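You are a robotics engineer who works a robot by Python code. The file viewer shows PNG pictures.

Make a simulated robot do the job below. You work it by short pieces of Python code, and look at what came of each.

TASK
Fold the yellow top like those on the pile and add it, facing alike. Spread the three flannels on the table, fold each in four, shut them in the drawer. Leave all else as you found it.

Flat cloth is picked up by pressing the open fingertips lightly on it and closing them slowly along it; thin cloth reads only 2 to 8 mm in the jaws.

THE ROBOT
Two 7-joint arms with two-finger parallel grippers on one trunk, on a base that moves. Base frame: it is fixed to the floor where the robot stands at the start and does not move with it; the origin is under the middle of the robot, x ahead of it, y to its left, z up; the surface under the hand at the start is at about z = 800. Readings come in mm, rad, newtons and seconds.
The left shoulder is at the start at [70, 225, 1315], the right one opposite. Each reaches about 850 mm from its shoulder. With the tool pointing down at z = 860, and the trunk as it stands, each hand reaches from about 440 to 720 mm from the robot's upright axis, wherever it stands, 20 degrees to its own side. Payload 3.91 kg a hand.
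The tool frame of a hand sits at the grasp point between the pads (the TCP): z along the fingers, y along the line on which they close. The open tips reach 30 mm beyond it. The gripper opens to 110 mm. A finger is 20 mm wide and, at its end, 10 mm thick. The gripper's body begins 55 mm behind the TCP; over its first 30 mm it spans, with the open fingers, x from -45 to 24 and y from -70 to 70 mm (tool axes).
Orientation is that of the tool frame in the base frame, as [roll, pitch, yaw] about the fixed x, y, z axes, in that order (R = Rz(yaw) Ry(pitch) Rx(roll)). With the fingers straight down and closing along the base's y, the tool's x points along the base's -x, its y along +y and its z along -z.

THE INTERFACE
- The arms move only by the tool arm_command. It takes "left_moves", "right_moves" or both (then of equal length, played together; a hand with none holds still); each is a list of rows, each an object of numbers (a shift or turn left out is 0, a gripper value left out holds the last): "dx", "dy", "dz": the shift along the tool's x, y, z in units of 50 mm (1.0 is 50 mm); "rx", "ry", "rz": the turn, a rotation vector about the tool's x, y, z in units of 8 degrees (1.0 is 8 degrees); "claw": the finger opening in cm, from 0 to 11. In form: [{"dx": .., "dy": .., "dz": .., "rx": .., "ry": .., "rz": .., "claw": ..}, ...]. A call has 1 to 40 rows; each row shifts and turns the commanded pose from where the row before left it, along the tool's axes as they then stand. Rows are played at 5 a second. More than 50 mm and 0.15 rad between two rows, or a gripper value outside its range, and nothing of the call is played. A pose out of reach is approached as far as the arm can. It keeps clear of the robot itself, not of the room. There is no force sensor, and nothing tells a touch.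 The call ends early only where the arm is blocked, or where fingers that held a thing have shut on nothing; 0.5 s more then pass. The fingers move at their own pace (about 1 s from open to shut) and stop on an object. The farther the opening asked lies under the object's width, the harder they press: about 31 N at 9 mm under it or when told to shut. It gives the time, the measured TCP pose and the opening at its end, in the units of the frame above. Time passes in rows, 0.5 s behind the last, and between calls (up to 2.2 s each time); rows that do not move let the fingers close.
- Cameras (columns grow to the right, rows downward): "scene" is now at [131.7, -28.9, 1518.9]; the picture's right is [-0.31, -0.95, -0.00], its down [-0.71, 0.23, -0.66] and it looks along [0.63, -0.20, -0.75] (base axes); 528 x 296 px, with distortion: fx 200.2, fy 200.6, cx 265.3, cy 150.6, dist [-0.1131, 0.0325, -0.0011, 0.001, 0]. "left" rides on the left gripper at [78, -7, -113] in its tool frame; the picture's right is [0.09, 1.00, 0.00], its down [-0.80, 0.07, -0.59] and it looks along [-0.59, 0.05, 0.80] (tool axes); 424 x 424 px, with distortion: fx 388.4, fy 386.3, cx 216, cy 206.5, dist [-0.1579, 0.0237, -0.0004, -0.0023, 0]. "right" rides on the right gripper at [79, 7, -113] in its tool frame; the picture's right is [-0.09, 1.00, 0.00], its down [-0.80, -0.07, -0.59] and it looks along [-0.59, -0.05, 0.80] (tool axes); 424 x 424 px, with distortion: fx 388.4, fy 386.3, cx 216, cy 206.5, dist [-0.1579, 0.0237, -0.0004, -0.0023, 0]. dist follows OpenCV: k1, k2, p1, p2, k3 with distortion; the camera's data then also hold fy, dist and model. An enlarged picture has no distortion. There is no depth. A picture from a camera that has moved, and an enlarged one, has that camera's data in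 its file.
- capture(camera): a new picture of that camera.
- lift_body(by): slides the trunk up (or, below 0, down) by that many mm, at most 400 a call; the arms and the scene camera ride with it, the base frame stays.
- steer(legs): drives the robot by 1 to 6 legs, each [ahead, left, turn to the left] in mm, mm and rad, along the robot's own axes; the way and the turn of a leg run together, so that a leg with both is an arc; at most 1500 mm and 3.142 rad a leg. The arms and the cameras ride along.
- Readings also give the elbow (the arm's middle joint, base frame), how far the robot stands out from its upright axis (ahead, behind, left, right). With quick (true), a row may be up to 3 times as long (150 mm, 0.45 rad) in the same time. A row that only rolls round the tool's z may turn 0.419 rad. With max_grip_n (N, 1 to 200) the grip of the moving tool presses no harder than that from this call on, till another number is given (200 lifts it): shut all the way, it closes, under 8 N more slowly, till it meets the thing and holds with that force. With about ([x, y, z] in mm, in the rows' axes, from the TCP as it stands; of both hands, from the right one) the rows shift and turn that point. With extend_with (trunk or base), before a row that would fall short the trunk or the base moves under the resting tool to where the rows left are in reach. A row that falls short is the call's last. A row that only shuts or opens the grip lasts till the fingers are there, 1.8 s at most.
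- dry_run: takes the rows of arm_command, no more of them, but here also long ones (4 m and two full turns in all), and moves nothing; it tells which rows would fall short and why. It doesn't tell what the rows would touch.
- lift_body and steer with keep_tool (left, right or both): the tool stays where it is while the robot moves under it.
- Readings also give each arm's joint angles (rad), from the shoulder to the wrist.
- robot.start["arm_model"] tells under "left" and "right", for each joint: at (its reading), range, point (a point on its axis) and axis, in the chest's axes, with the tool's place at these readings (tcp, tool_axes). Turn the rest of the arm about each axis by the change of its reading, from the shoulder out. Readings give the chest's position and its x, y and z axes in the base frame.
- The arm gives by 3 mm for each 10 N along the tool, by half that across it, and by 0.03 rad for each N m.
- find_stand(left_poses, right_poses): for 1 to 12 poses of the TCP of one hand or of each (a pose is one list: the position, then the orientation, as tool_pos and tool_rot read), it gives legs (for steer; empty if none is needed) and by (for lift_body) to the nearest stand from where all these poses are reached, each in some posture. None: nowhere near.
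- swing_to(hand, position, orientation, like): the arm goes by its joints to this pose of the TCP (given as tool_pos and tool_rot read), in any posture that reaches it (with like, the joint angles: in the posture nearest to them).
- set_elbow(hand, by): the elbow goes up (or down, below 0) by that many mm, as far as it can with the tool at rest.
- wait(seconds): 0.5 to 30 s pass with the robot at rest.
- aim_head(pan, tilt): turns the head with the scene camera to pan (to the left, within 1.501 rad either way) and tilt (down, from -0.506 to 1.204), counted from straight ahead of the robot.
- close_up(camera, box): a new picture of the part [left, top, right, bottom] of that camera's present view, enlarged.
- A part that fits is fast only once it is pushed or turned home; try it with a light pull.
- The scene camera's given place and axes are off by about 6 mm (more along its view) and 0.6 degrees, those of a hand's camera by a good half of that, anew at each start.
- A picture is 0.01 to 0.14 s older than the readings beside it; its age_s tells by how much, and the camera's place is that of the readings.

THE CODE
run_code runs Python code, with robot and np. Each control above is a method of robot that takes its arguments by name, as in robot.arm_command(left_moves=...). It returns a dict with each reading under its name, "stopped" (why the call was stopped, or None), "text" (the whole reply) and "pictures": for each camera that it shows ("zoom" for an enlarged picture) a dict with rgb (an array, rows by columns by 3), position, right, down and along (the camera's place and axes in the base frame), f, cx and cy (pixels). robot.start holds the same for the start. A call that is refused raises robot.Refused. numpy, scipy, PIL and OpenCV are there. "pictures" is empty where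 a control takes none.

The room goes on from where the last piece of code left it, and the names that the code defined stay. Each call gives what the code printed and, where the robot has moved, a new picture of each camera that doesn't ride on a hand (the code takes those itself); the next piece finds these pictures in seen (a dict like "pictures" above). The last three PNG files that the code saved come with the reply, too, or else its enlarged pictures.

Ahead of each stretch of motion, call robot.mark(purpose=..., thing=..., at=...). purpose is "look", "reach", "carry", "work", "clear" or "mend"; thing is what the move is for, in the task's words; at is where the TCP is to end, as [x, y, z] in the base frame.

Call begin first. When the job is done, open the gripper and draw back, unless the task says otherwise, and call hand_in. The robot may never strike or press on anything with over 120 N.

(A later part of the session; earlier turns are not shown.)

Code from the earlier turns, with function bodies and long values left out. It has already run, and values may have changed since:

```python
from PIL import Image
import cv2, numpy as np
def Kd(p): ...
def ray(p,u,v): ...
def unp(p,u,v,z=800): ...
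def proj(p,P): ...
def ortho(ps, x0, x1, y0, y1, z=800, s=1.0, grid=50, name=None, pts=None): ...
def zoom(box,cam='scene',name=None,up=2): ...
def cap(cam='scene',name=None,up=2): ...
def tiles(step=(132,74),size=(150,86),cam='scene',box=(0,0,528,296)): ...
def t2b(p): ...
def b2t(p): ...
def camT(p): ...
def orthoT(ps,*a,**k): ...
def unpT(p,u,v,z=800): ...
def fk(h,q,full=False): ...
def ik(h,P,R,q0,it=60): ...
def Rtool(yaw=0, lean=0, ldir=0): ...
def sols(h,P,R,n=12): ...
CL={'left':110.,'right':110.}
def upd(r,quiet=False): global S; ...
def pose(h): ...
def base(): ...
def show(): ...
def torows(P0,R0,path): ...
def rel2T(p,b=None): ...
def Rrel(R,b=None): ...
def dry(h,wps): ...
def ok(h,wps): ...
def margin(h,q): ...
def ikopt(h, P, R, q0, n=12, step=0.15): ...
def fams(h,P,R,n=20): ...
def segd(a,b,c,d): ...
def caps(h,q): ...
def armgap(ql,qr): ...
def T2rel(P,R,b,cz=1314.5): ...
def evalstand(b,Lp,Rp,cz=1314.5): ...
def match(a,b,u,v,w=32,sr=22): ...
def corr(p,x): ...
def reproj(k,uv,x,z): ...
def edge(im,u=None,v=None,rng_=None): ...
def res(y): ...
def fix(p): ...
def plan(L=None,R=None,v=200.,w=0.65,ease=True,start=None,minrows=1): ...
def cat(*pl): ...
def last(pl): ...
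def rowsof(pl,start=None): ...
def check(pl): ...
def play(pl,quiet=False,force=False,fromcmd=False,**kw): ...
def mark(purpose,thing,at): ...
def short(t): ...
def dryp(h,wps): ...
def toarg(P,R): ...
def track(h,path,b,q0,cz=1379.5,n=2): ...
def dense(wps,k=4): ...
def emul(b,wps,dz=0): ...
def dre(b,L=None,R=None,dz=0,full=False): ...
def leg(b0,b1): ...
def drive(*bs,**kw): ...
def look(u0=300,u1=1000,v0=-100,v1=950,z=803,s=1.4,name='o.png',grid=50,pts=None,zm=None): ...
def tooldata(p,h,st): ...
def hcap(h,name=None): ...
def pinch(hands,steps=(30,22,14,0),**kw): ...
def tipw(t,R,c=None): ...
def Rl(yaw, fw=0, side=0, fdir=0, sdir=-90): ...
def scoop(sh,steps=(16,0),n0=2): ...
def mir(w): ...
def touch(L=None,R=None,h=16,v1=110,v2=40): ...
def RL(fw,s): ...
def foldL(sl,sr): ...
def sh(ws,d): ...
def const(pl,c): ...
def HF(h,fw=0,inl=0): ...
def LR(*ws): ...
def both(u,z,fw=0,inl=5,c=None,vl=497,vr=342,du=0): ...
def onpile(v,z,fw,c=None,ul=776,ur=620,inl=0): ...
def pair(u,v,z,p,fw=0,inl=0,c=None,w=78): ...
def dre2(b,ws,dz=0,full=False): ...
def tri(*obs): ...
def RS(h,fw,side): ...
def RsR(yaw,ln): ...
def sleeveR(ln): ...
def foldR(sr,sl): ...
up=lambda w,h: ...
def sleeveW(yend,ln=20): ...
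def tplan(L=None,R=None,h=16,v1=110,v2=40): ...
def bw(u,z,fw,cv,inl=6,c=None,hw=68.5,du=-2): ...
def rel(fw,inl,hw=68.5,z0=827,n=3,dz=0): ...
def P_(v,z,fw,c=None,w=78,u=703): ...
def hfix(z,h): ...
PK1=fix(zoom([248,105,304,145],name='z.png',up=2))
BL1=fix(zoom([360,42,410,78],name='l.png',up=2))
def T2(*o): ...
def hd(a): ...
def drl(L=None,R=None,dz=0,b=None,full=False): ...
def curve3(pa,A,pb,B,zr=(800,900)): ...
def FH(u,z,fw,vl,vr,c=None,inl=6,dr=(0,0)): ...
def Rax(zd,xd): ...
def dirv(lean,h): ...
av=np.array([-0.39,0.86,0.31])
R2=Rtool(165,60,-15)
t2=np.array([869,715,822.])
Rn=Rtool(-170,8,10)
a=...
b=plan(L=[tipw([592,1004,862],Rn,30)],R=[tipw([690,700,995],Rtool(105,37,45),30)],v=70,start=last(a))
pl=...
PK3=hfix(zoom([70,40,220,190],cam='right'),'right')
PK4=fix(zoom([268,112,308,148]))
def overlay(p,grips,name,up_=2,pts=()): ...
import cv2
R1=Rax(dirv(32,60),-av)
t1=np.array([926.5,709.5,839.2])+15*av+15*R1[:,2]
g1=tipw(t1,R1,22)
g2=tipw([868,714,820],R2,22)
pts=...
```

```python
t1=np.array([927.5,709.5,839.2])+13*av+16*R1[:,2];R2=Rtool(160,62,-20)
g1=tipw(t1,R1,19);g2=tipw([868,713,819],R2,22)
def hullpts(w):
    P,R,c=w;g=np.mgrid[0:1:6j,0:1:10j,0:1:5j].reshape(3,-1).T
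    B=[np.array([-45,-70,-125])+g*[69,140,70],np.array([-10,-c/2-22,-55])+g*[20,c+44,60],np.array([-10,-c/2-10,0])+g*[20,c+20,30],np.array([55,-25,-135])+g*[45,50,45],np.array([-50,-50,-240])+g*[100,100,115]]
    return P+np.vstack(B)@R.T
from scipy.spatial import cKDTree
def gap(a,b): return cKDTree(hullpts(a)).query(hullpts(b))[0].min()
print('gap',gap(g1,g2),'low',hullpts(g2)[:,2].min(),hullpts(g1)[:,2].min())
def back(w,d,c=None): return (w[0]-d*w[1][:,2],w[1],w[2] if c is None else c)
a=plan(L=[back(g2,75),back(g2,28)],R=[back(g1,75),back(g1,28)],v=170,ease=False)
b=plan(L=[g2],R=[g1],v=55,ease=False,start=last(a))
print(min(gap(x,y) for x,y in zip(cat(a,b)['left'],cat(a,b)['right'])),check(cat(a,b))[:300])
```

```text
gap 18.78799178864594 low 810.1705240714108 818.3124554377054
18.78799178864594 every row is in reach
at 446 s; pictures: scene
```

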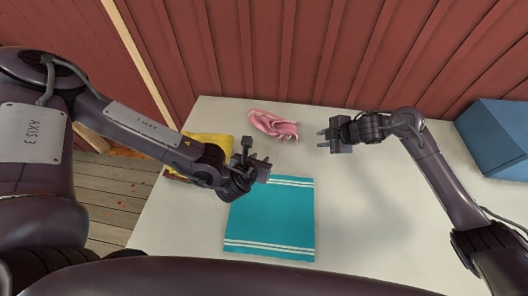

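```python
mark('reach','pink flannel',g2[0])
r=play(cat(a,b))
pl_=hcap('left','l.png');pr_=hcap('right','r.png')
```

```text
t 449.2 stopped None base(T) [198.6 748.4  -0.1] chest z 1252.4 out [770.0, 260.0, 350.0, 280.0]
  left P [843.6 721.4 831.9] z-axis [0.83, -0.3, -0.47] open 22.2 q [1.28, 0.21, -2.2, 1.24, 0.14, -0.68, -1.23] elb [ 551.2 1020.6 1158. ]
  right P [922.7 714.9 852.8] z-axis [0.26, 0.46, -0.85] open 18.7 q [1.14, -0.1, 0.05, 0.09, -0.56, -0.83, -1.38] elb [ 548.8  553.1 1147. ]
  err {'left': array([ 0.4, -0.6, -1.2]), 'right': array([ 4. ,  0.7, -2.3])} rows 10
at 449 s; pictures: scene, l.png, r.png
```

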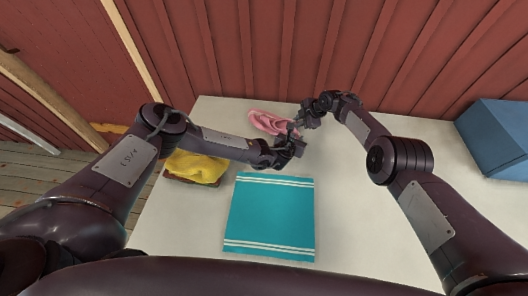

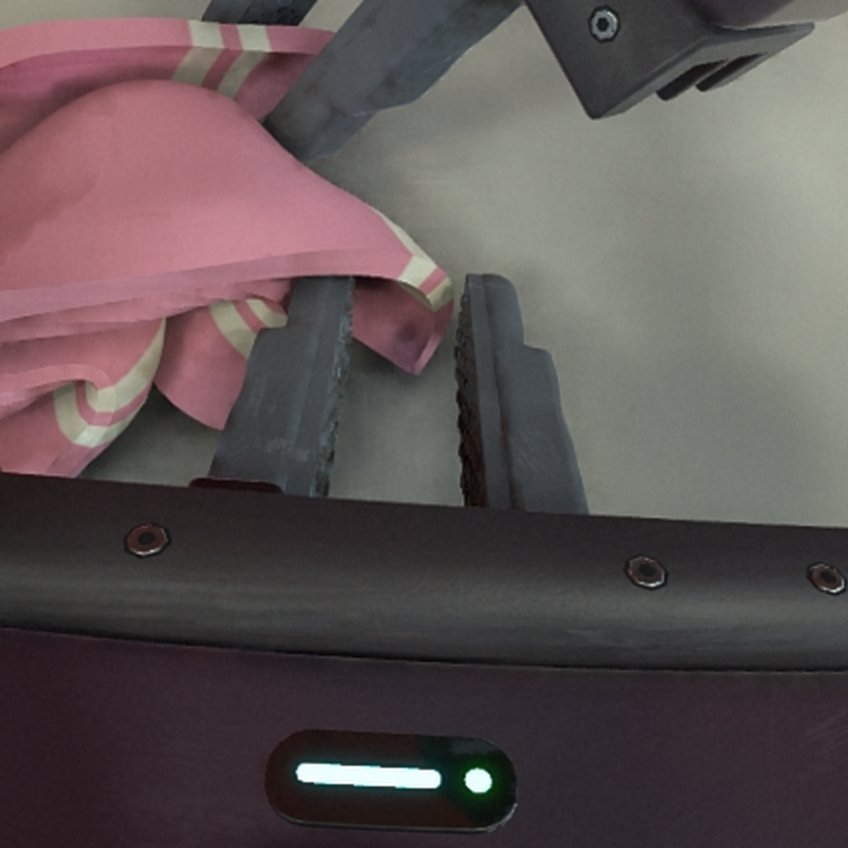

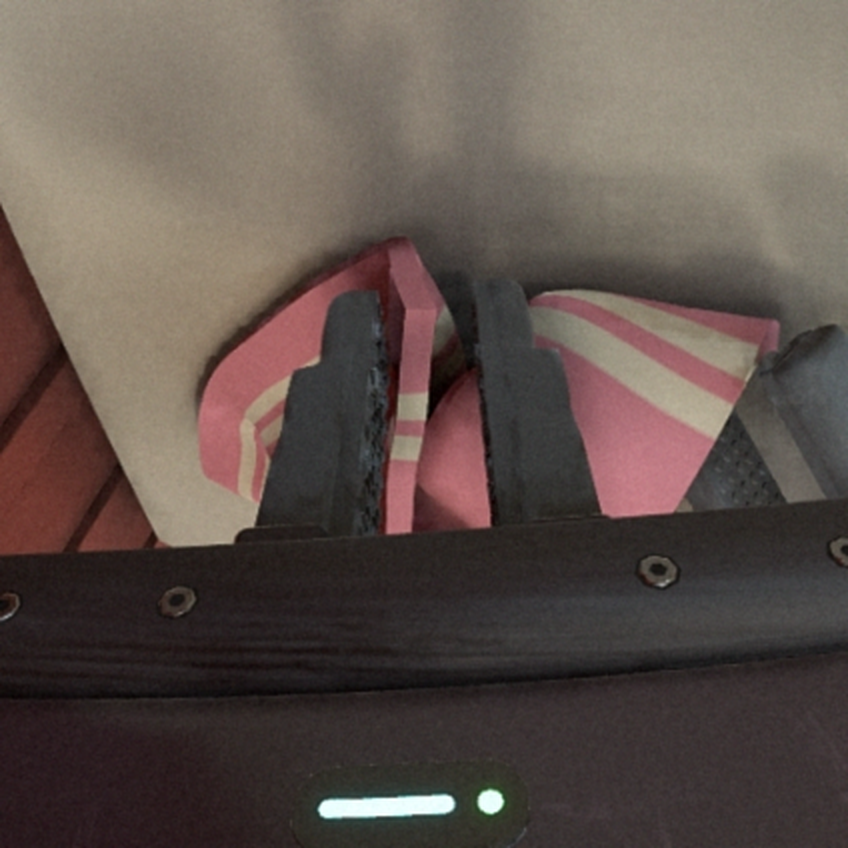

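```python
Pl,Rl_=pose('left')
for n,o in[('P2',((pl_,420,374),(pr_,778,320))),('in stripe',((pl_,420,270),(pr_,722,418))),('out stripe',((pl_,440,295),(pr_,752,362)))]:
    X,e=T2(*o);print(n,X,e,'tool',(Rl_.T@(X-Pl)).round(1))
z=zoom([150,90,290,230],cam='left',name='l.png')
```

```text
P2 [861.1 711.3 800.1] [1.3, 1.3] tool [-18.5   3.5  32.7]
in stripe [868.5 711.  830.1] [1.5, 1.5] tool [11.2  1.2 24.7]
out stripe [867.9 705.6 819.3] [0.8, 0.8] tool [ 2.3  6.5 30.9]
at 449 s; pictures: l.png
```

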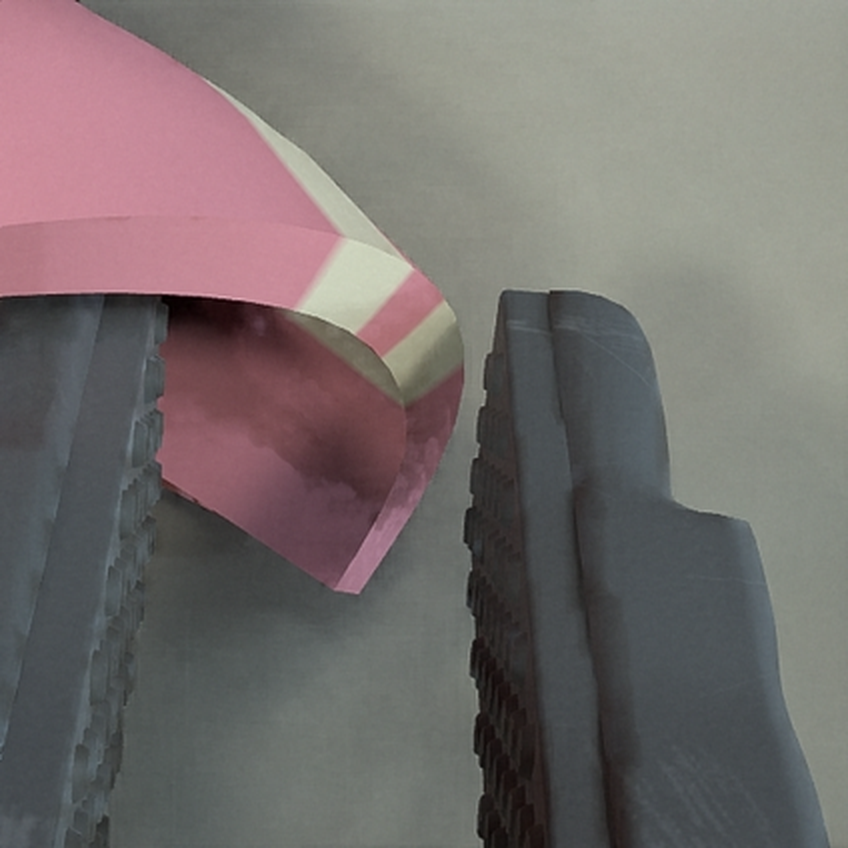

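```python
g1m=(*pose('right'),19)
for tp,Rr in[([883,705,813],Rtool(160,62,-20)),([883,704,813],Rtool(153,64,-27)),([883,705,813],Rtool(150,66,-30))]:
    g=tipw(tp,Rr,18);A=hullpts(g);B=hullpts(g1m);d_,i=cKDTree(A).query(B);k=d_.argmin()
    print(d_.min().round(1),'left pt',(g[1].T@(A[i[k]]-g[0])).round(0),'right pt',(g1m[1].T@(B[k]-g1m[0])).round(0),'low',A[:,2].min().round(1),check(plan(L=[g],v=50,ease=False))[:80])
```

```text
15.1 left pt [ 10. -15.  23.] right pt [-10.  32.   5.] low 804.2 every row is in reach
14.5 left pt [ 10. -15.  22.] right pt [-6. 31.  5.] low 804.0 every row is in reach
14.6 left pt [ 10. -15.  22.] right pt [-10.  32.   5.] low 803.9 every row is in reach
at 449 s; pictures: scene
```

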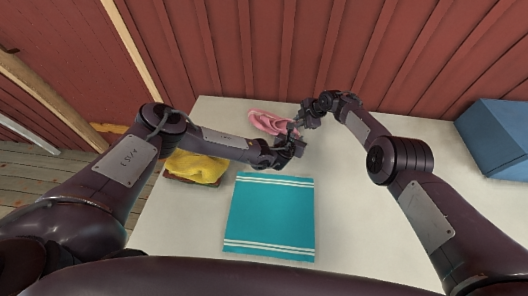

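```python
g=tipw([883,704,814],Rtool(156,63,-24),20)
Pr,Rr=pose('right')
pl=plan(L=[g],R=[(Pr+[-2,0,0],Rr,0)],minrows=3,ease=False)
pl['right']=[(p,R,0.) for p,R,_ in pl['right']]
pl=cat(pl,{h:[x[-1]] for h,x in pl.items()})
r=play(pl)
pl_=hcap('left','l.png');pr_=hcap('right','r.png')
```

```text
t 451.0 stopped None base(T) [198.6 748.4  -0.1] chest z 1252.0 out [770.0, 260.0, 350.0, 290.0]
  left P [858.6 714.8 828.4] z-axis [0.82, -0.36, -0.45] open 19.1 q [1.26, 0.19, -2.2, 1.14, 0.2, -0.57, -1.27] elb [ 549.8 1013.1 1150. ]
  right P [920.4 715.  853.2] z-axis [0.26, 0.46, -0.85] open 2.7 q [1.07, -0.11, 0.06, 0.23, -0.59, -0.89, -1.35] elb [ 539.3  554.2 1126. ]
  err {'left': array([ 0.1, -0. ,  0.8]), 'right': array([-0.3,  0.1,  0.4])} rows 4
at 451 s; pictures: scene, l.png, r.png
```

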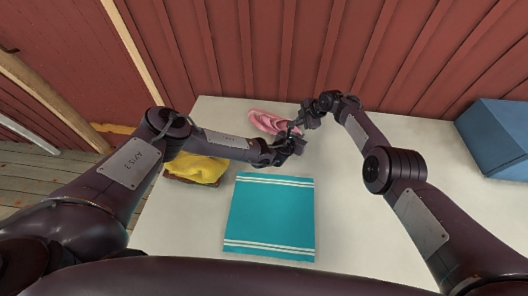

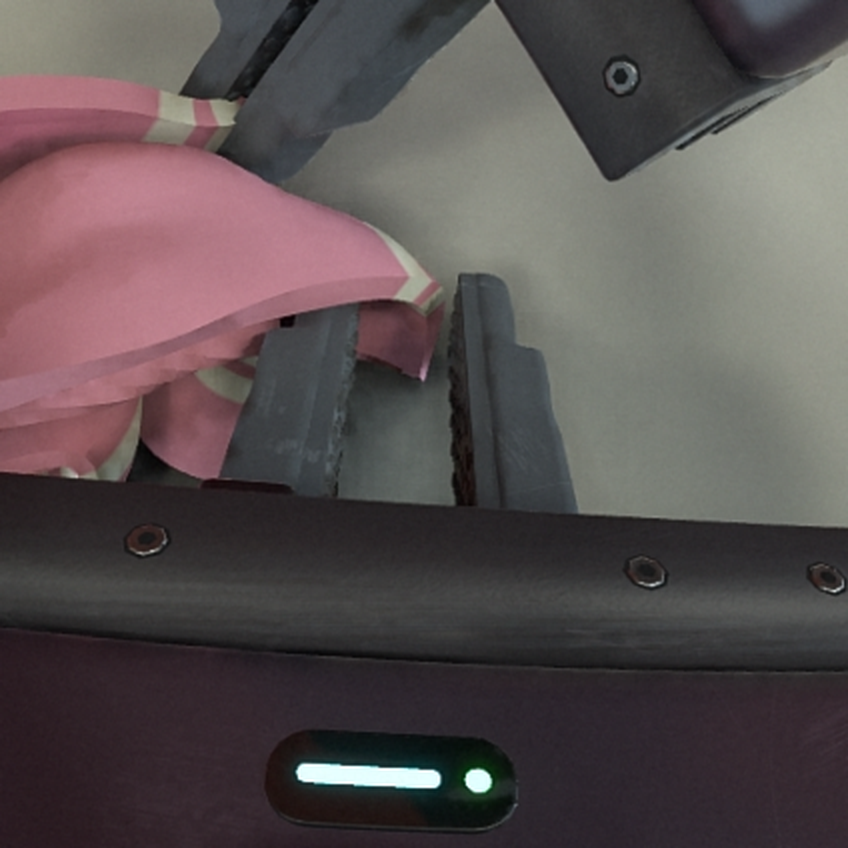

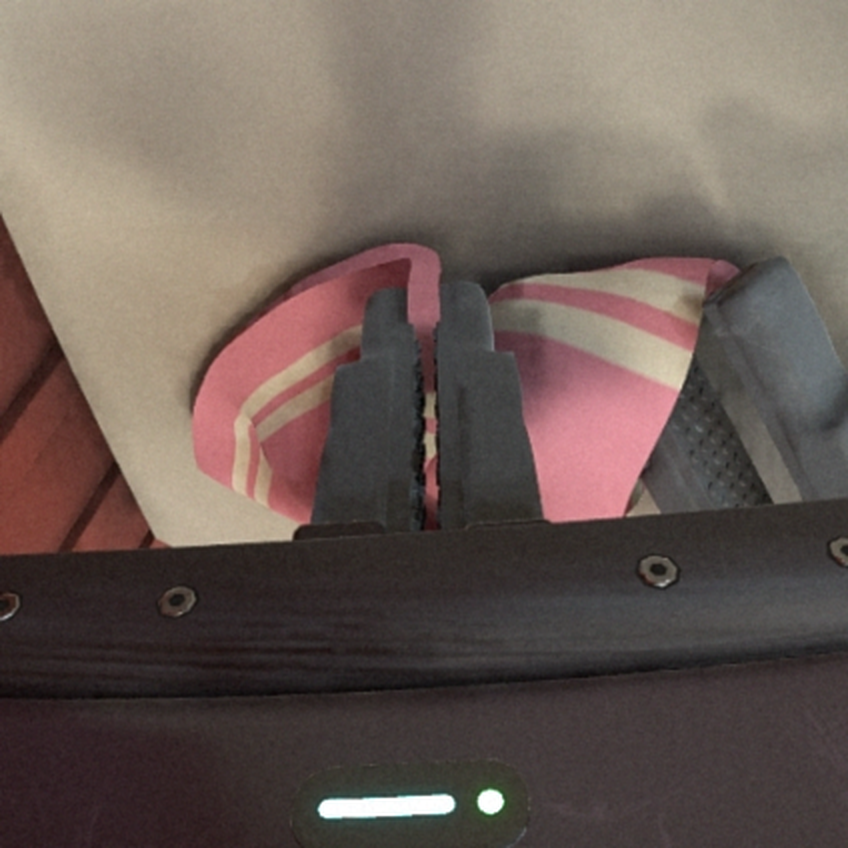

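```python
Pl,Rl_=pose('left')
for n,o in[('P2',((pl_,424,378),(pr_,737,268))),('in stripe',((pl_,412,287),(pr_,688,370))),('out stripe',((pl_,434,301),(pr_,706,305)))]:
    X,e=T2(*o);print(n,X,e,'tool',(Rl_.T@(X-Pl)).round(1))
z=zoom([150,90,290,230],cam='left',name='l.png');z=zoom([300,90,424,214],cam='right',name='r.png')
```

```text
P2 [873.4 703.5 800.1] [1.2, 1.2] tool [-17.2   4.4  28.9]
in stripe [877.9 705.7 828.3] [0.6, 0.6] tool [ 9.5  0.6 19.1]
out stripe [880.  699.3 817.6] [0.4, 0.4] tool [ 2.   5.6 27.9]
at 451 s; pictures: l.png, r.png
```

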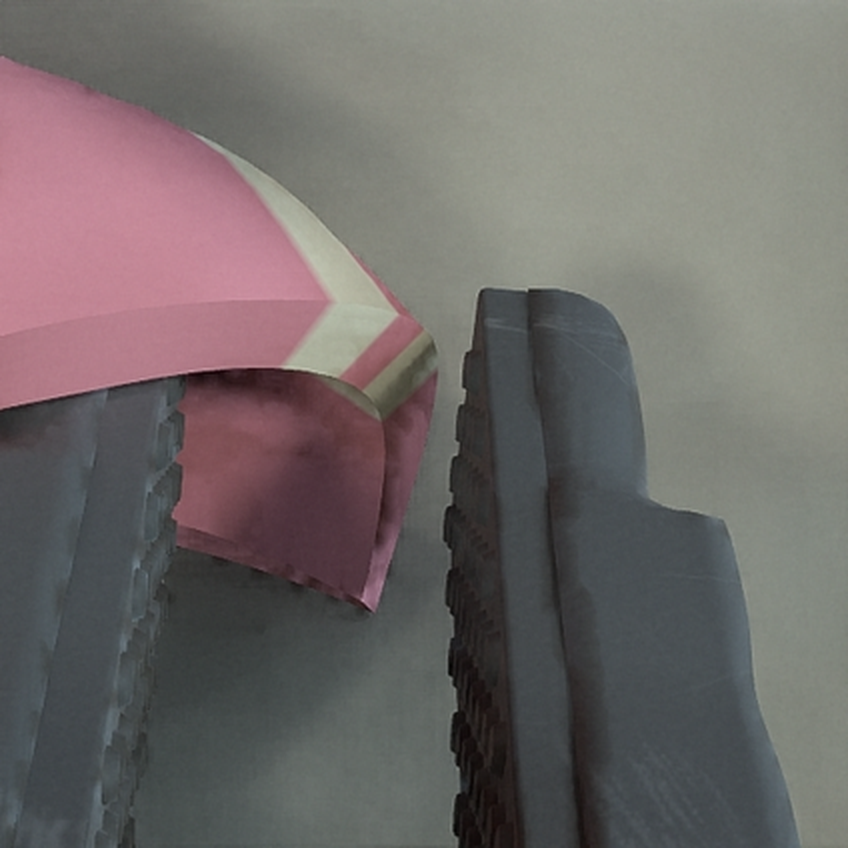

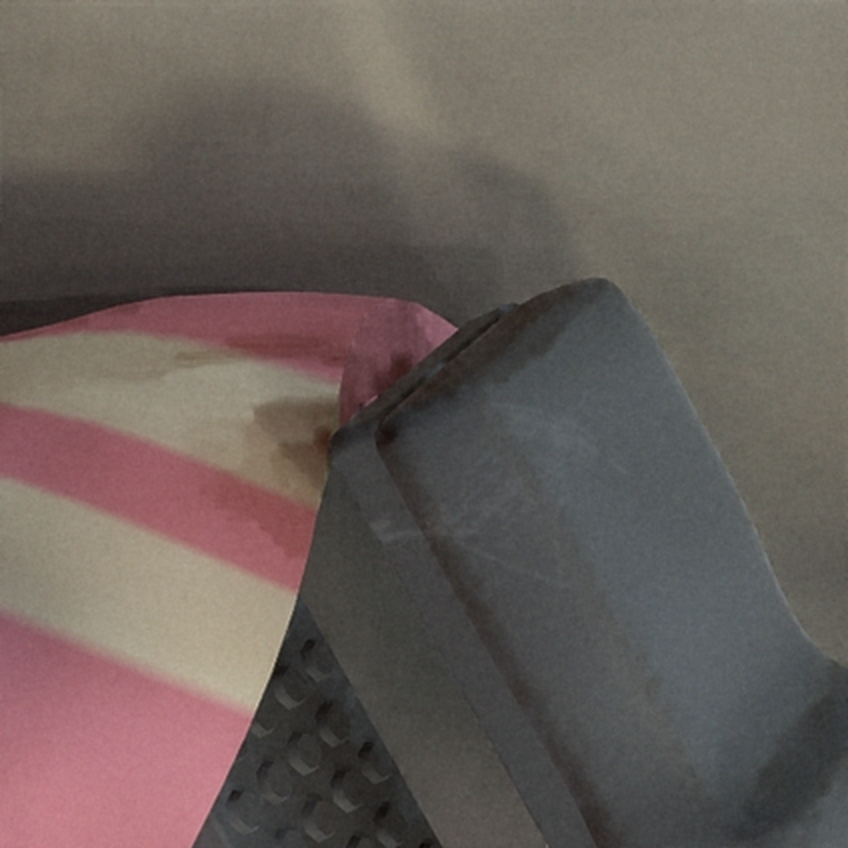

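```python
zl=hfix(zoom([150,90,290,230],cam='left'),'left');zr=hfix(z,'right')
print([unpT(zl,x/2,y/2,801).round(1).tolist() for x,y in[(375,610),(270,565),(180,530)]])
print([unpT(zr,x/2,y/2,801).round(1).tolist() for x,y in[(455,330),(410,302),(280,293),(160,298),(0,335)]])
# stripe on the outer face
S_r=[(340,395),(250,372),(160,352),(80,335),(0,345)]
Sin=[(255,712),(170,672),(85,640),(0,610)]
for o in curve3(zr,Sin,zl,[(335,302),(290,245),(240,180),(200,138)]): print(o)
print('tips',Pl+30*Rl_[:,2],Rl_.round(2))
```

```text
[[871.3, 703.3, 801.0], [877.3, 709.3, 801.0], [882.3, 714.5, 801.0]]
[[873.8, 703.9, 801.0], [877.3, 703.3, 801.0], [884.5, 707.1, 801.0], [890.8, 711.9, 801.0], [898.8, 721.5, 801.0]]
([879.0, 707.0, 833.0], 1.7)
([884.0, 708.0, 832.0], 1.9)
([889.0, 708.0, 832.0], 2.9)
([894.0, 710.0, 832.0], 13.3)
tips [883.2 704.  814.9] [[ 0.4 -0.4  0.8]
 [-0.2 -0.9 -0.4]
 [ 0.9  0.  -0.5]]
at 451 s; pictures: 1464_zoom.png
```

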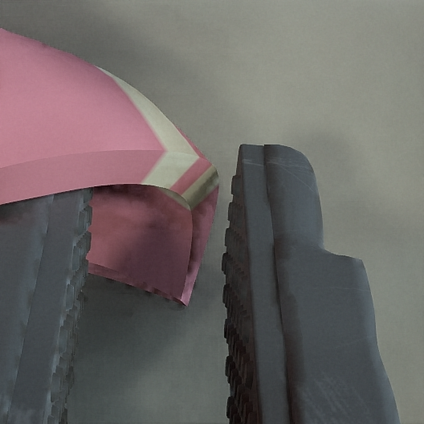

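```python
g1m=(*pose('right'),3)
tin=Pl+30*Rl_[:,2]-9.5*Rl_[:,1];print('inner tip',tin)
def about_in(hdg,c,dz=0,adv=0):
    R=Rtool(180+hdg,63,hdg);return tipw(tin+[0,0,dz]+adv*R[:,2]+R[:,1]*max(c,3)/2,R,c)
for hdg in(-14,-8,0,6):
    g=about_in(hdg,19);A=hullpts(g);B=hullpts(g1m);d_,i=cKDTree(A).query(B);k=d_.argmin()
    print(hdg,d_.min().round(1),'left pt',(g[1].T@(A[i[k]]-g[0])).round(0),'right pt',(g1m[1].T@(B[k]-g1m[0])).round(0),check(plan(L=[g],v=50,ease=False))[:80])
```

```text
inner tip [887.  712.7 814.9]
-14 8.3 left pt [100.  25. -90.] right pt [ -50.   50. -125.] every row is in reach
-8 3.7 left pt [100.  25. -90.] right pt [ -50.   50. -125.] every row is in reach
0 1.8 left pt [  82.   25. -101.] right pt [ -45.   70. -125.] every row is in reach
6 3.0 left pt [ 91.  14. -90.] right pt [ -45.   54. -125.] every row is in reach
at 451 s; pictures: scene
```

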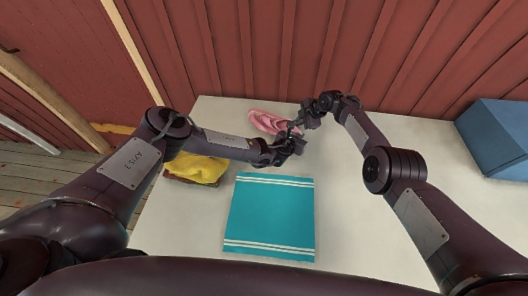

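```python
Ls=[about_in(-18,19.1,0,1),about_in(-13,19.1,0,2),about_in(-13,13,0,2),about_in(-13,0,0,2)]
Ls[2]=(about_in(-13,16,0,2)[0],Ls[2][1],12.);Ls[3]=(about_in(-13,8,0,2)[0],Ls[3][1],0.)
Ls+= [(about_in(-13,5,0,2)[0],Ls[3][1],0.)]*2
CL['left']=19.1
r=play({'left':Ls})
pl_=hcap('left','l.png');z=zoom([300,90,424,214],cam='right',name='r.png')
```

```text
t 452.7 stopped None base(T) [198.6 748.4  -0.1] chest z 1252.0 out [770.0, 260.0, 330.0, 290.0]
  left P [862.6 716.1 827.2] z-axis [0.87, -0.2, -0.46] open 2.7 q [1.21, 0.15, -2.1, 1.11, 0.1, -0.75, -1.23] elb [ 545.5  999.9 1136. ]
  right P [920.4 715.  853.2] z-axis [0.26, 0.46, -0.85] open 2.7 q [1.07, -0.11, 0.06, 0.23, -0.59, -0.89, -1.35] elb [ 539.3  554.2 1126. ]
  err {'left': array([ 0.4,  0.2, -0.4])} rows 6
at 453 s; pictures: scene, l.png, r.png
```

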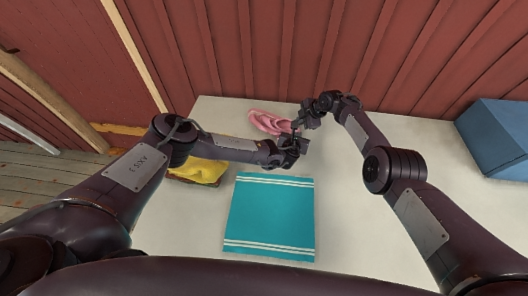

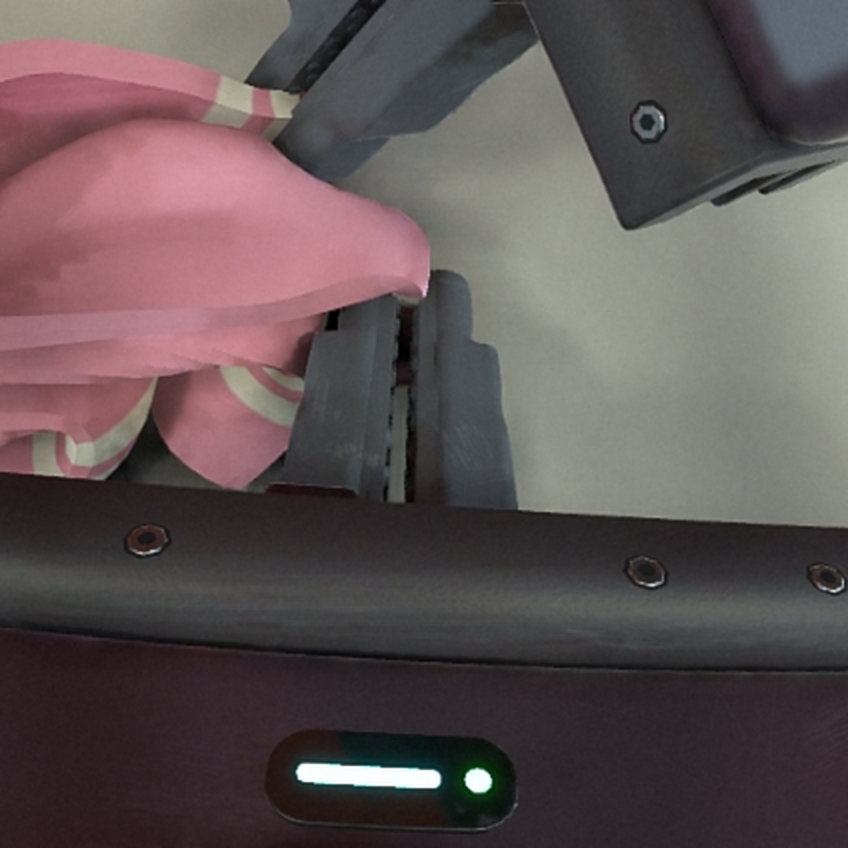

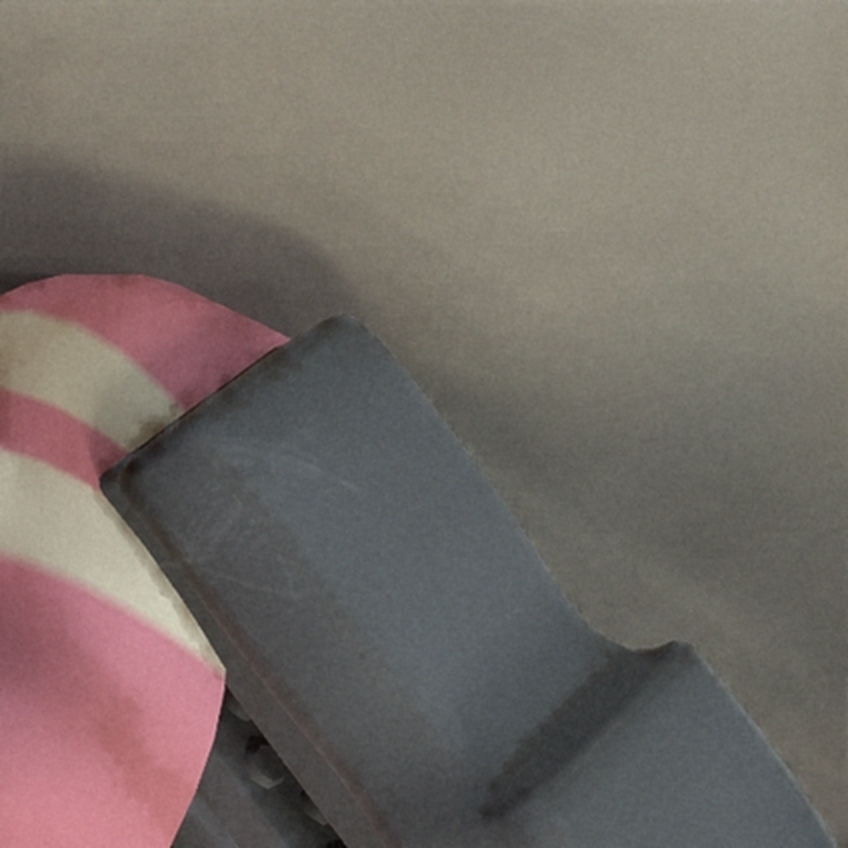

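```python
def HI(h,fw,inl=0): # camera inward
    return Rl(90 if h=='left' else -90,fw,inl,0,-90 if h=='left' else 90)
Lw=[tipw([865,745,855],Rtool(160,58,-15)),tipw([835,795,930],Rtool(135,46,-15)),tipw([805,845,1025],Rtool(105,38,-12)),tipw([780,866,1100],HI('left',35,6))]
Rw=[tipw([915,705,868],Rax(dirv(34,55),-av)),tipw([875,665,940],Rtool(105,33,40)),tipw([820,635,1028],Rtool(95,34,20)),tipw([780,626,1100],HF('right',35,6))]
pl=plan(L=Lw,R=Rw,v=170,w=0.7);print(len(pl['left']),min(gap(x,y) for x,y in zip(pl['left'],pl['right'])),check(pl)[:300])
mark('work','pink flannel',Lw[-1][0])
r=play(pl)
pl_=hcap('left','l.png');pr_=hcap('right','r.png')
z=zoom([205,70,365,200],name='z.png')
```

```text
14 14.968022084201486 every row is in reach
t 456.3 stopped None base(T) [198.6 748.4  -0.1] chest z 1250.2 out [590.0, 260.0, 470.0, 480.0]
  left P [ 762.7  868.4 1124.9] z-axis [0.57, -0.09, -0.82] open 2.7 q [2.18, 0.66, -1.98, 1.93, -1.1, -0.12, -1.85] elb [ 478.  1143.7 1385. ]
  right P [ 757.7  622.6 1124.3] z-axis [0.58, 0.09, -0.81] open 2.7 q [1.69, 0.73, -1.37, 1.9, -1.47, -0.36, 1.16] elb [ 503.   338.2 1282. ]
  err {'left': array([-0.1, -0.2,  0.5]), 'right': array([-5.1, -0.8, -0.1])} rows 14
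at 460 s; pictures: scene, l.png, r.png, z.png
```

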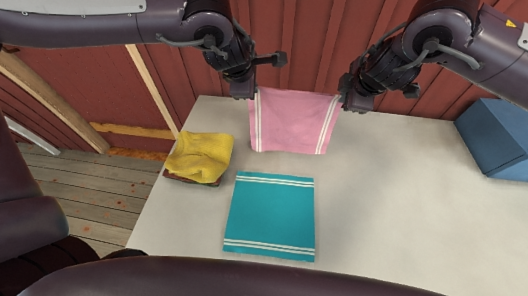

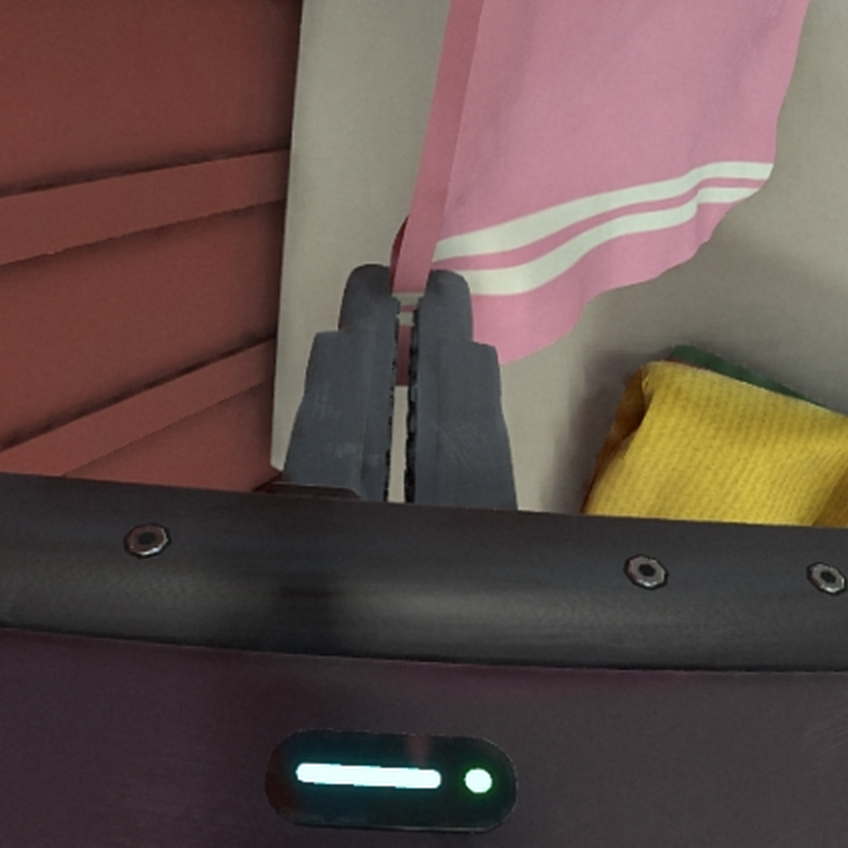

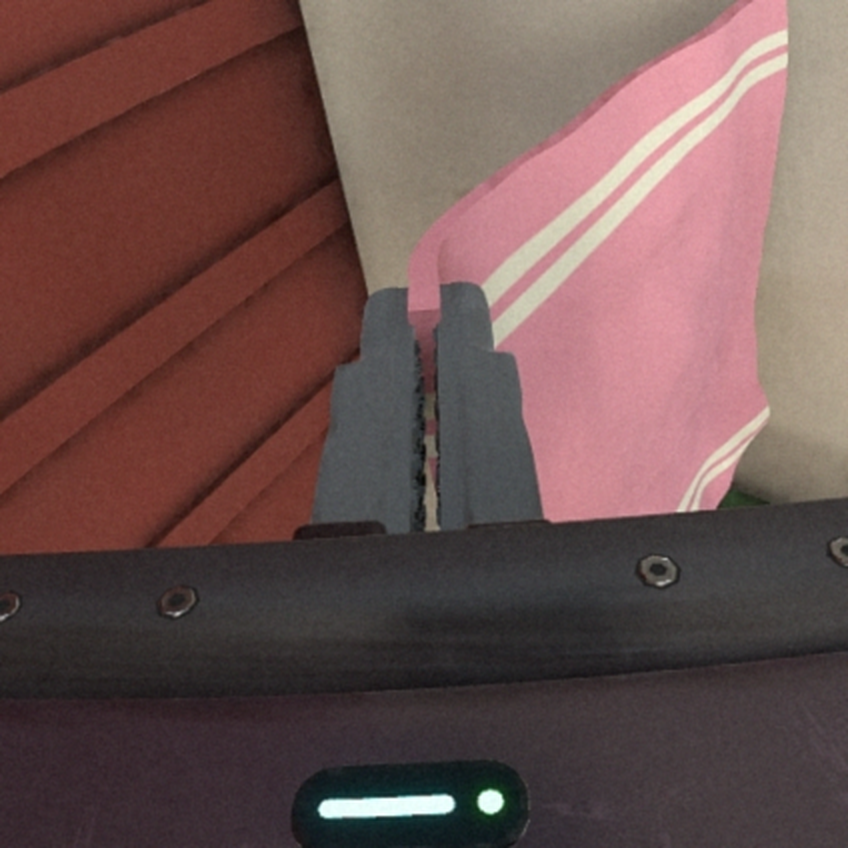

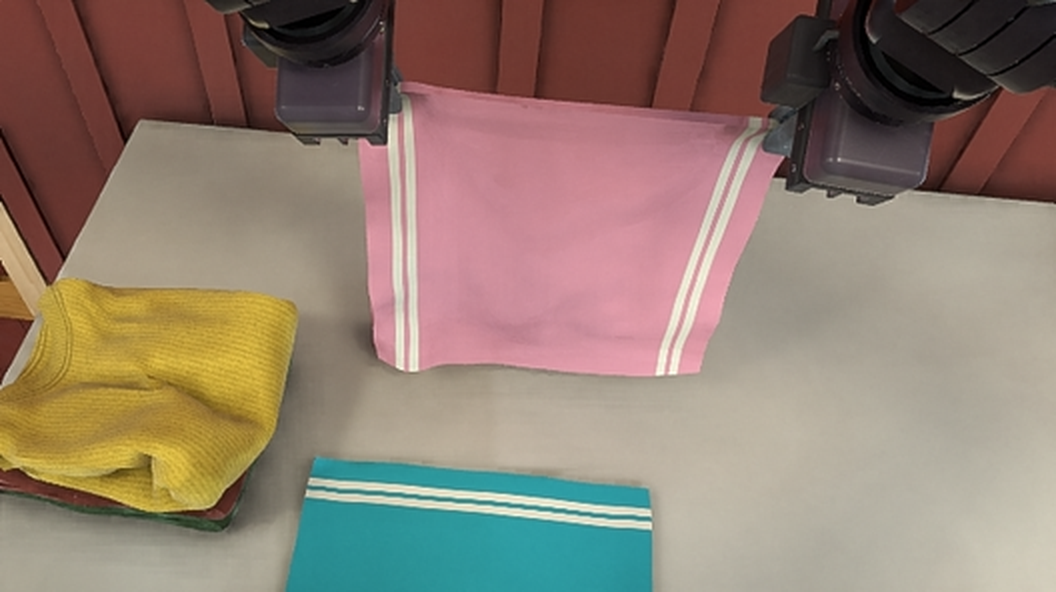

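```python
YE4=fix(zoom([158,125,243,192],name='y.png'))
ps=look(540,860,900,1230,885,3,zm=80)
```

```text
at 462 s; pictures: y.png, o.png
```

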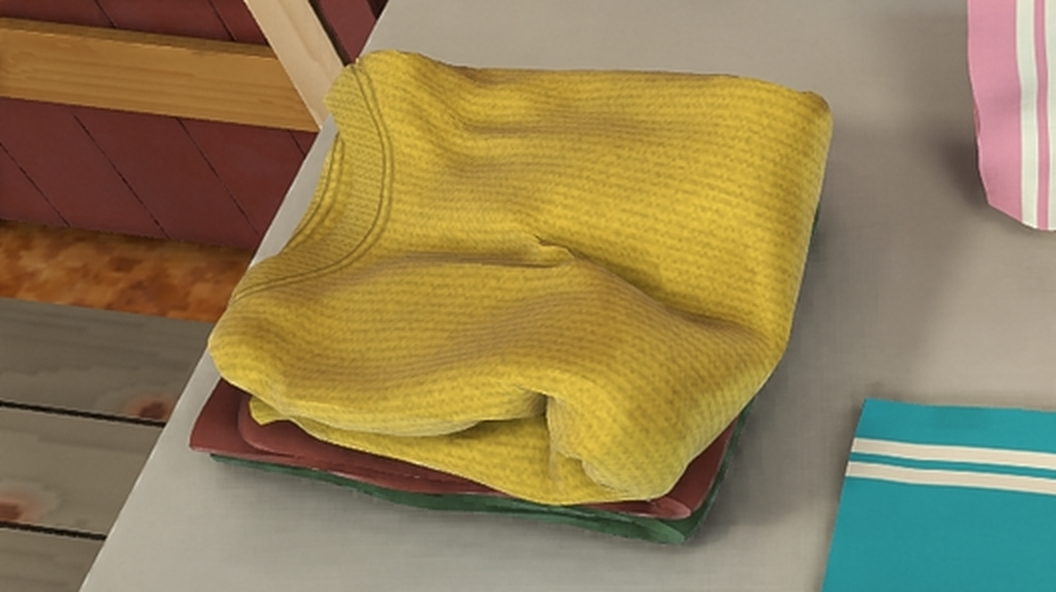

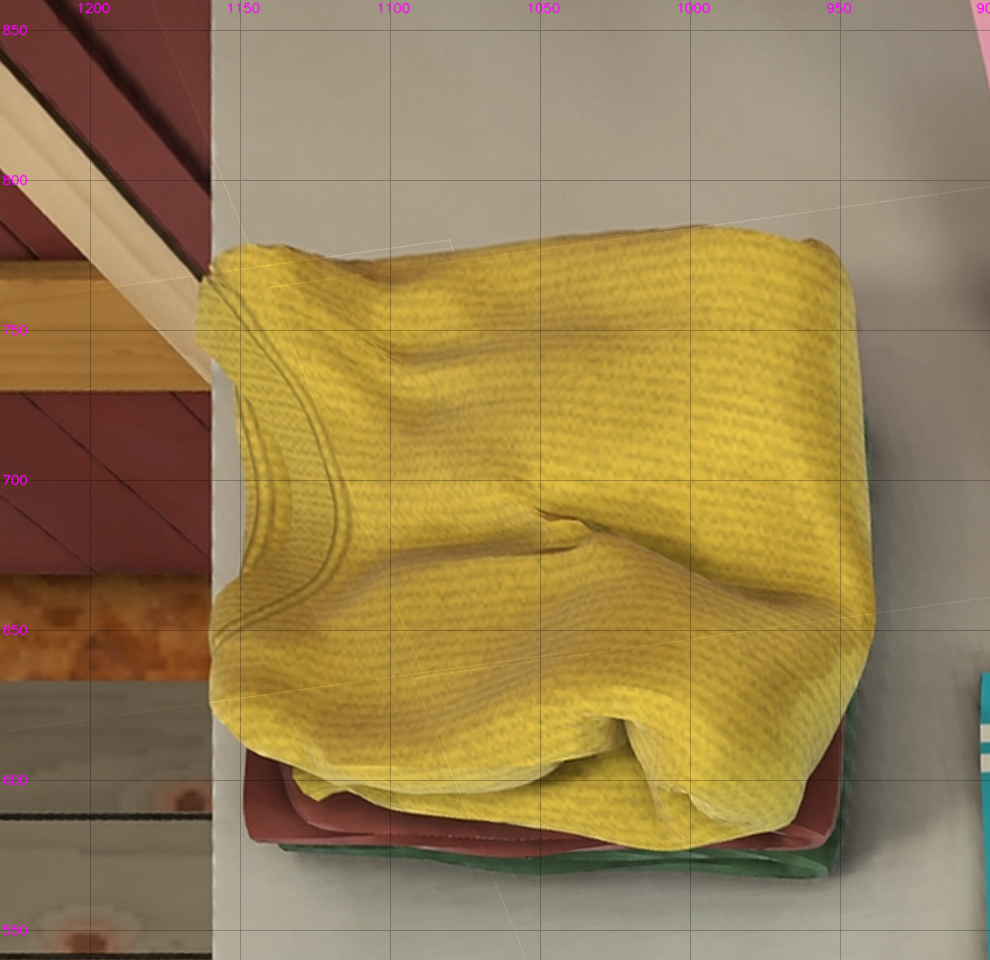

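```python
mark('work','pink flannel',[420,565,845])
upd(robot.lift_body(by=85),True)
r=drive([88,448,0])
vl,vr=566,324
def LD(vl,vr,Lf,Rf,u0=428):
    seq=[(u0+285,1150,35),(u0+330,1095,36),(u0+295,1050,36),(u0+175,950,38),(u0+65,865,42),(u0,822,44)]
    return [tipw([u,vl,z],Lf(fw)) for u,z,fw in seq],[tipw([u,vr,z],Rf(fw)) for u,z,fw in seq]
Lw,Rw=LD(vl,vr,lambda f:HI('left',f,5),lambda f:HF('right',f,5))
pl=plan(L=Lw,R=Rw,v=200)
r=play(pl)
ps=look(380,800,260,680,806,2.4,zm=100)
```

```text
t 466.3 stopped None base(T) [ 88.1 445.8   0.5] chest z 1338.3 out [590.0, 260.0, 470.0, 480.0]
  left P [ 651.3  575.7 1208.8] z-axis [0.57, -0.08, -0.82] open 2.7 q [2.17, 0.66, -1.98, 1.94, -1.1, -0.13, -1.84] elb [ 362.4  845.9 1472. ]
  right P [ 649.7  330.2 1209. ] z-axis [0.58, 0.09, -0.81] open 2.7 q [1.67, 0.73, -1.36, 1.9, -1.47, -0.37, 1.15] elb [ 396.6   40.3 1366. ]
  took 2.9 [[-110.32, -300.53, 0.0]]
NOT PLAYED: left hand would fall short: row 15, 16 (row 15: joint 3, 7 at its end (1 is at the shoulder); short by 19.0 mm and 0.017 rad; another posture of the arm reaches the last pose; with extend_with the robot looks for a place from which the rows are in reach)
at 471 s; pictures: scene, o.png
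```

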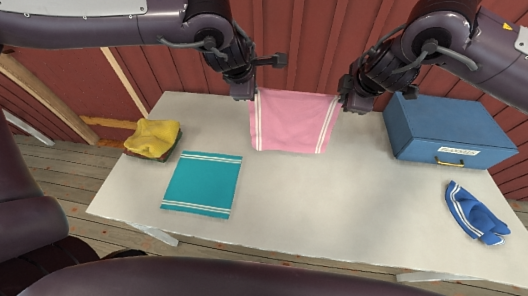

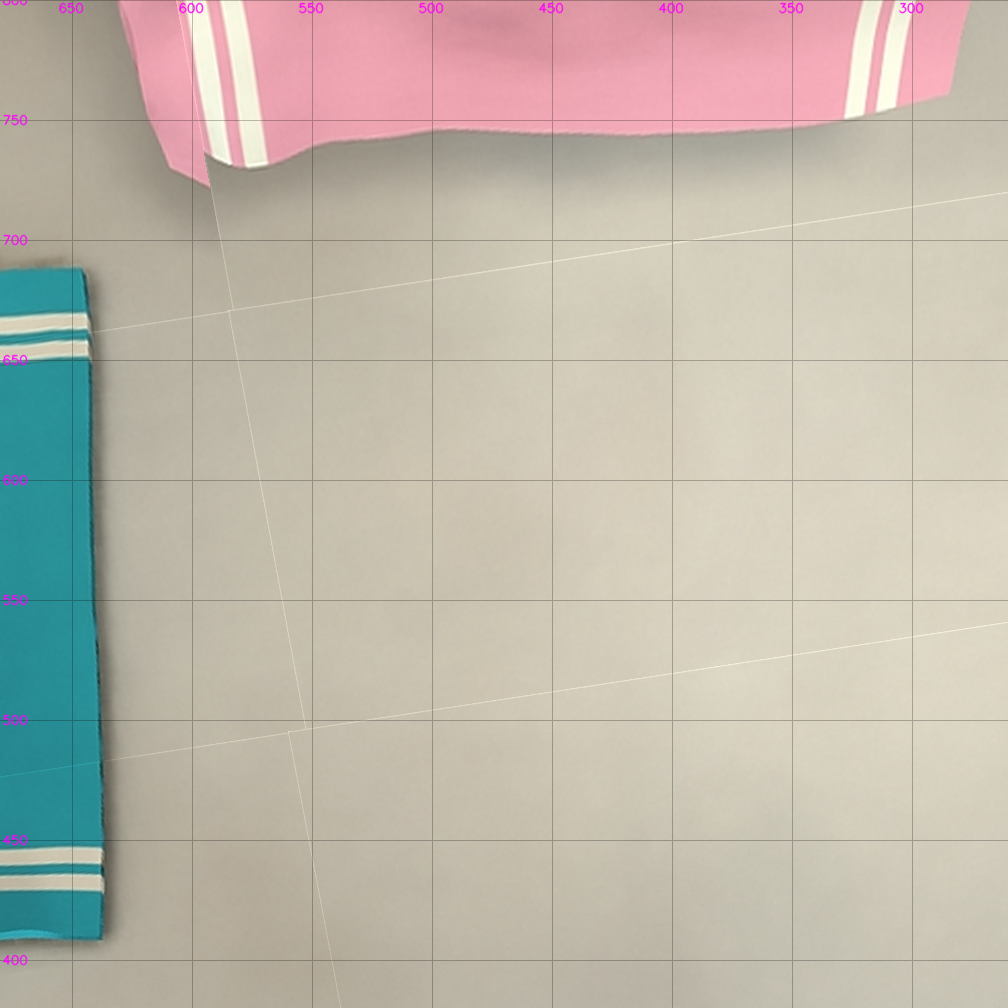

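```python
def relw(Lw,Rw,fl,fr,Lf,Rf):
    tl=Lw[-1][0]+30*Lw[-1][1][:,2];tr=Rw[-1][0]+30*Rw[-1][1][:,2]
    o=[((-1,0,0),0,20),((-14,0,2),-2,24),((-28,0,14),-6,24),((-20,0,62),-14,26)]
    return [tipw(tl+d,Lf(fl+df),c) for d,df,c in o],[tipw(tr+d,Rf(fr+df),c) for d,df,c in o]
for u0,k,inl,yw in[(428,0.6,10,0),(428,0.5,15,0),(440,0.7,15,0),(440,0.6,20,8),(440,0.8,20,12)]:
    Lf=lambda f:Rl(90+yw,35+(f-35)*0 if f<=36 else f*k+ (0 if f>40 else 6),inl,0,-90)
    Lw,Rw=LD(vl,vr,Lf,lambda f:HF('right',f,5),u0)
    pl=plan(L=Lw,R=Rw,v=200);L2,R2_=relw(Lw,Rw,44*k,44,lambda f:Rl(90+yw,f,inl,0,-90),lambda f:HF('right',f,5))
    p2=plan(L=L2,R=R2_,v=70,ease=False,start=last(pl))
    print(u0,k,inl,yw,short(check(cat(pl,p2))))
```

```text
428 0.6 10 0 ok
428 0.5 15 0 ok
440 0.7 15 0 ok
440 0.6 20 8 ok
440 0.8 20 12 ok
at 471 s; pictures: scene
```

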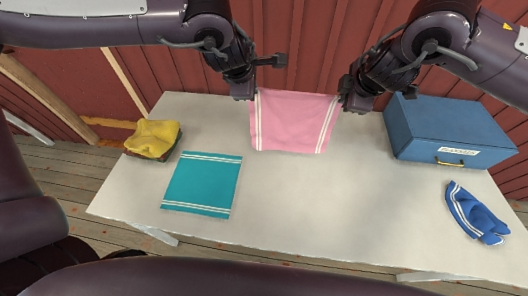

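```python
u0,k,inl=430,0.6,10
Lf=lambda f:Rl(90,35 if f<=36 else f*k+(0 if f>40 else 6),inl,0,-90)
Lw,Rw=LD(vl,vr,Lf,lambda f:HF('right',f,5),u0)
pl=plan(L=Lw,R=Rw,v=200);L2,R2_=relw(Lw,Rw,44*k,44,lambda f:Rl(90,f,inl,0,-90),lambda f:HF('right',f,5))
p2=plan(L=L2,R=R2_,v=70,ease=False,start=last(pl))
p2={h:[(p,R,max(c,22.)) for p,R,c in x] for h,x in p2.items()}
hold={h:[(x[-1][0],x[-1][1],22.)] for h,x in pl.items()}
print(short(check(cat(pl,hold,p2))))
r=play(pl)
if r:
    mark('clear','pink flannel',L2[-1][0])
    r=play(cat(hold,p2))
ps=look(380,800,-450,680,806,1.1,zm=100)
```

```text
ok
t 475.1 stopped None base(T) [ 87.9 445.5   0.5] chest z 1337.5 out [360.0, 260.0, 510.0, 460.0]
  left P [415.2 569.7 849.1] z-axis [0.44, -0.15, -0.88] open 2.7 q [1.18, 0.8, -2.28, 2.09, -0.12, -0.93, -2.49] elb [ 351.9  879.4 1242. ]
  right P [408.4 320.2 843. ] z-axis [0.69, 0.07, -0.72] open 2.7 q [0.96, 0.58, -2.56, 1.95, 1.18, -1.14, -0.25] elb [ 362.5   69.7 1178. ]
  err {'left': array([-1.5, -0.9,  0.6]), 'right': array([-0.7, -1.9, -0.5])} rows 16
t 478.0 stopped None base(T) [ 87.9 445.5   0.5] chest z 1339.1 out [360.0, 260.0, 520.0, 540.0]
  left P [402.5 570.5 913.5] z-axis [0.22, -0.17, -0.96] open 26.5 q [1.3, 0.87, -2.01, 2.22, -0.83, -0.67, -2.03] elb [ 349.9  893.3 1275. ]
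  right P [394.5 322.5 910.5] z-axis [0.5, 0.07, -0.86] open 26.9 q [0.67, 1.04, -1.8, 2.3, 0.18, -1.18, 0.0] elb [ 262.6  -25.1 1205. ]
  err {'left': array([-1.1, -0.5,  0.6]), 'right': array([-0.5,  0.8,  0.6])} rows 8
at 478 s; pictures: scene, o.png
```

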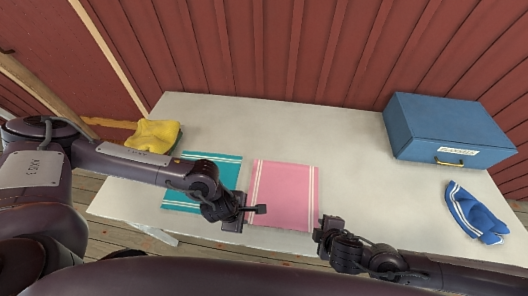

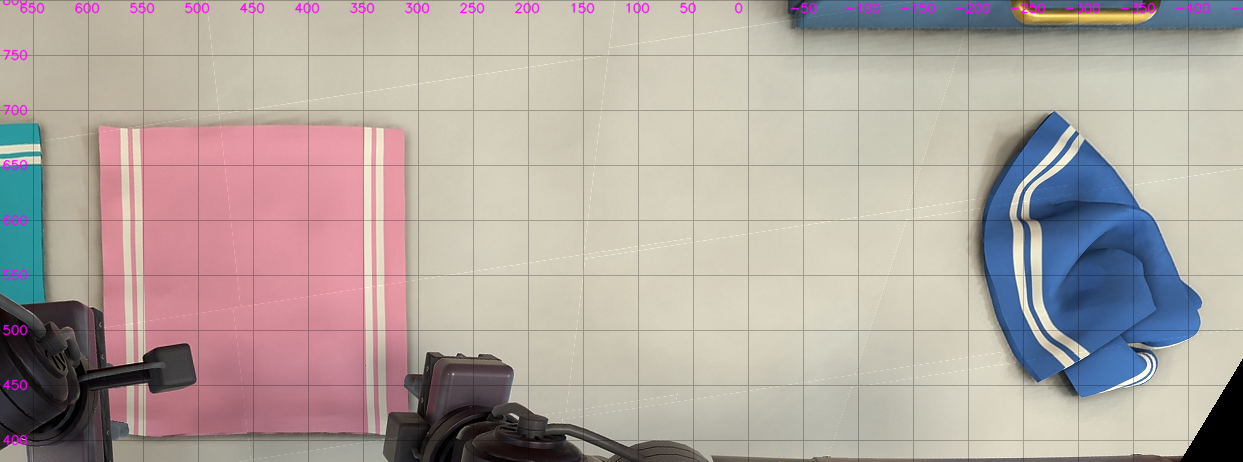

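```python
BL2=fix(zoom([435,172,520,252],name='z.png'))
DR2=fix(zoom([378,85,525,180],name='l.png'))
Image.fromarray(BL1['rgb']).resize((1056,592),Image.LANCZOS).save('r.png')
```

```text
at 478 s; pictures: z.png, l.png, r.png
```

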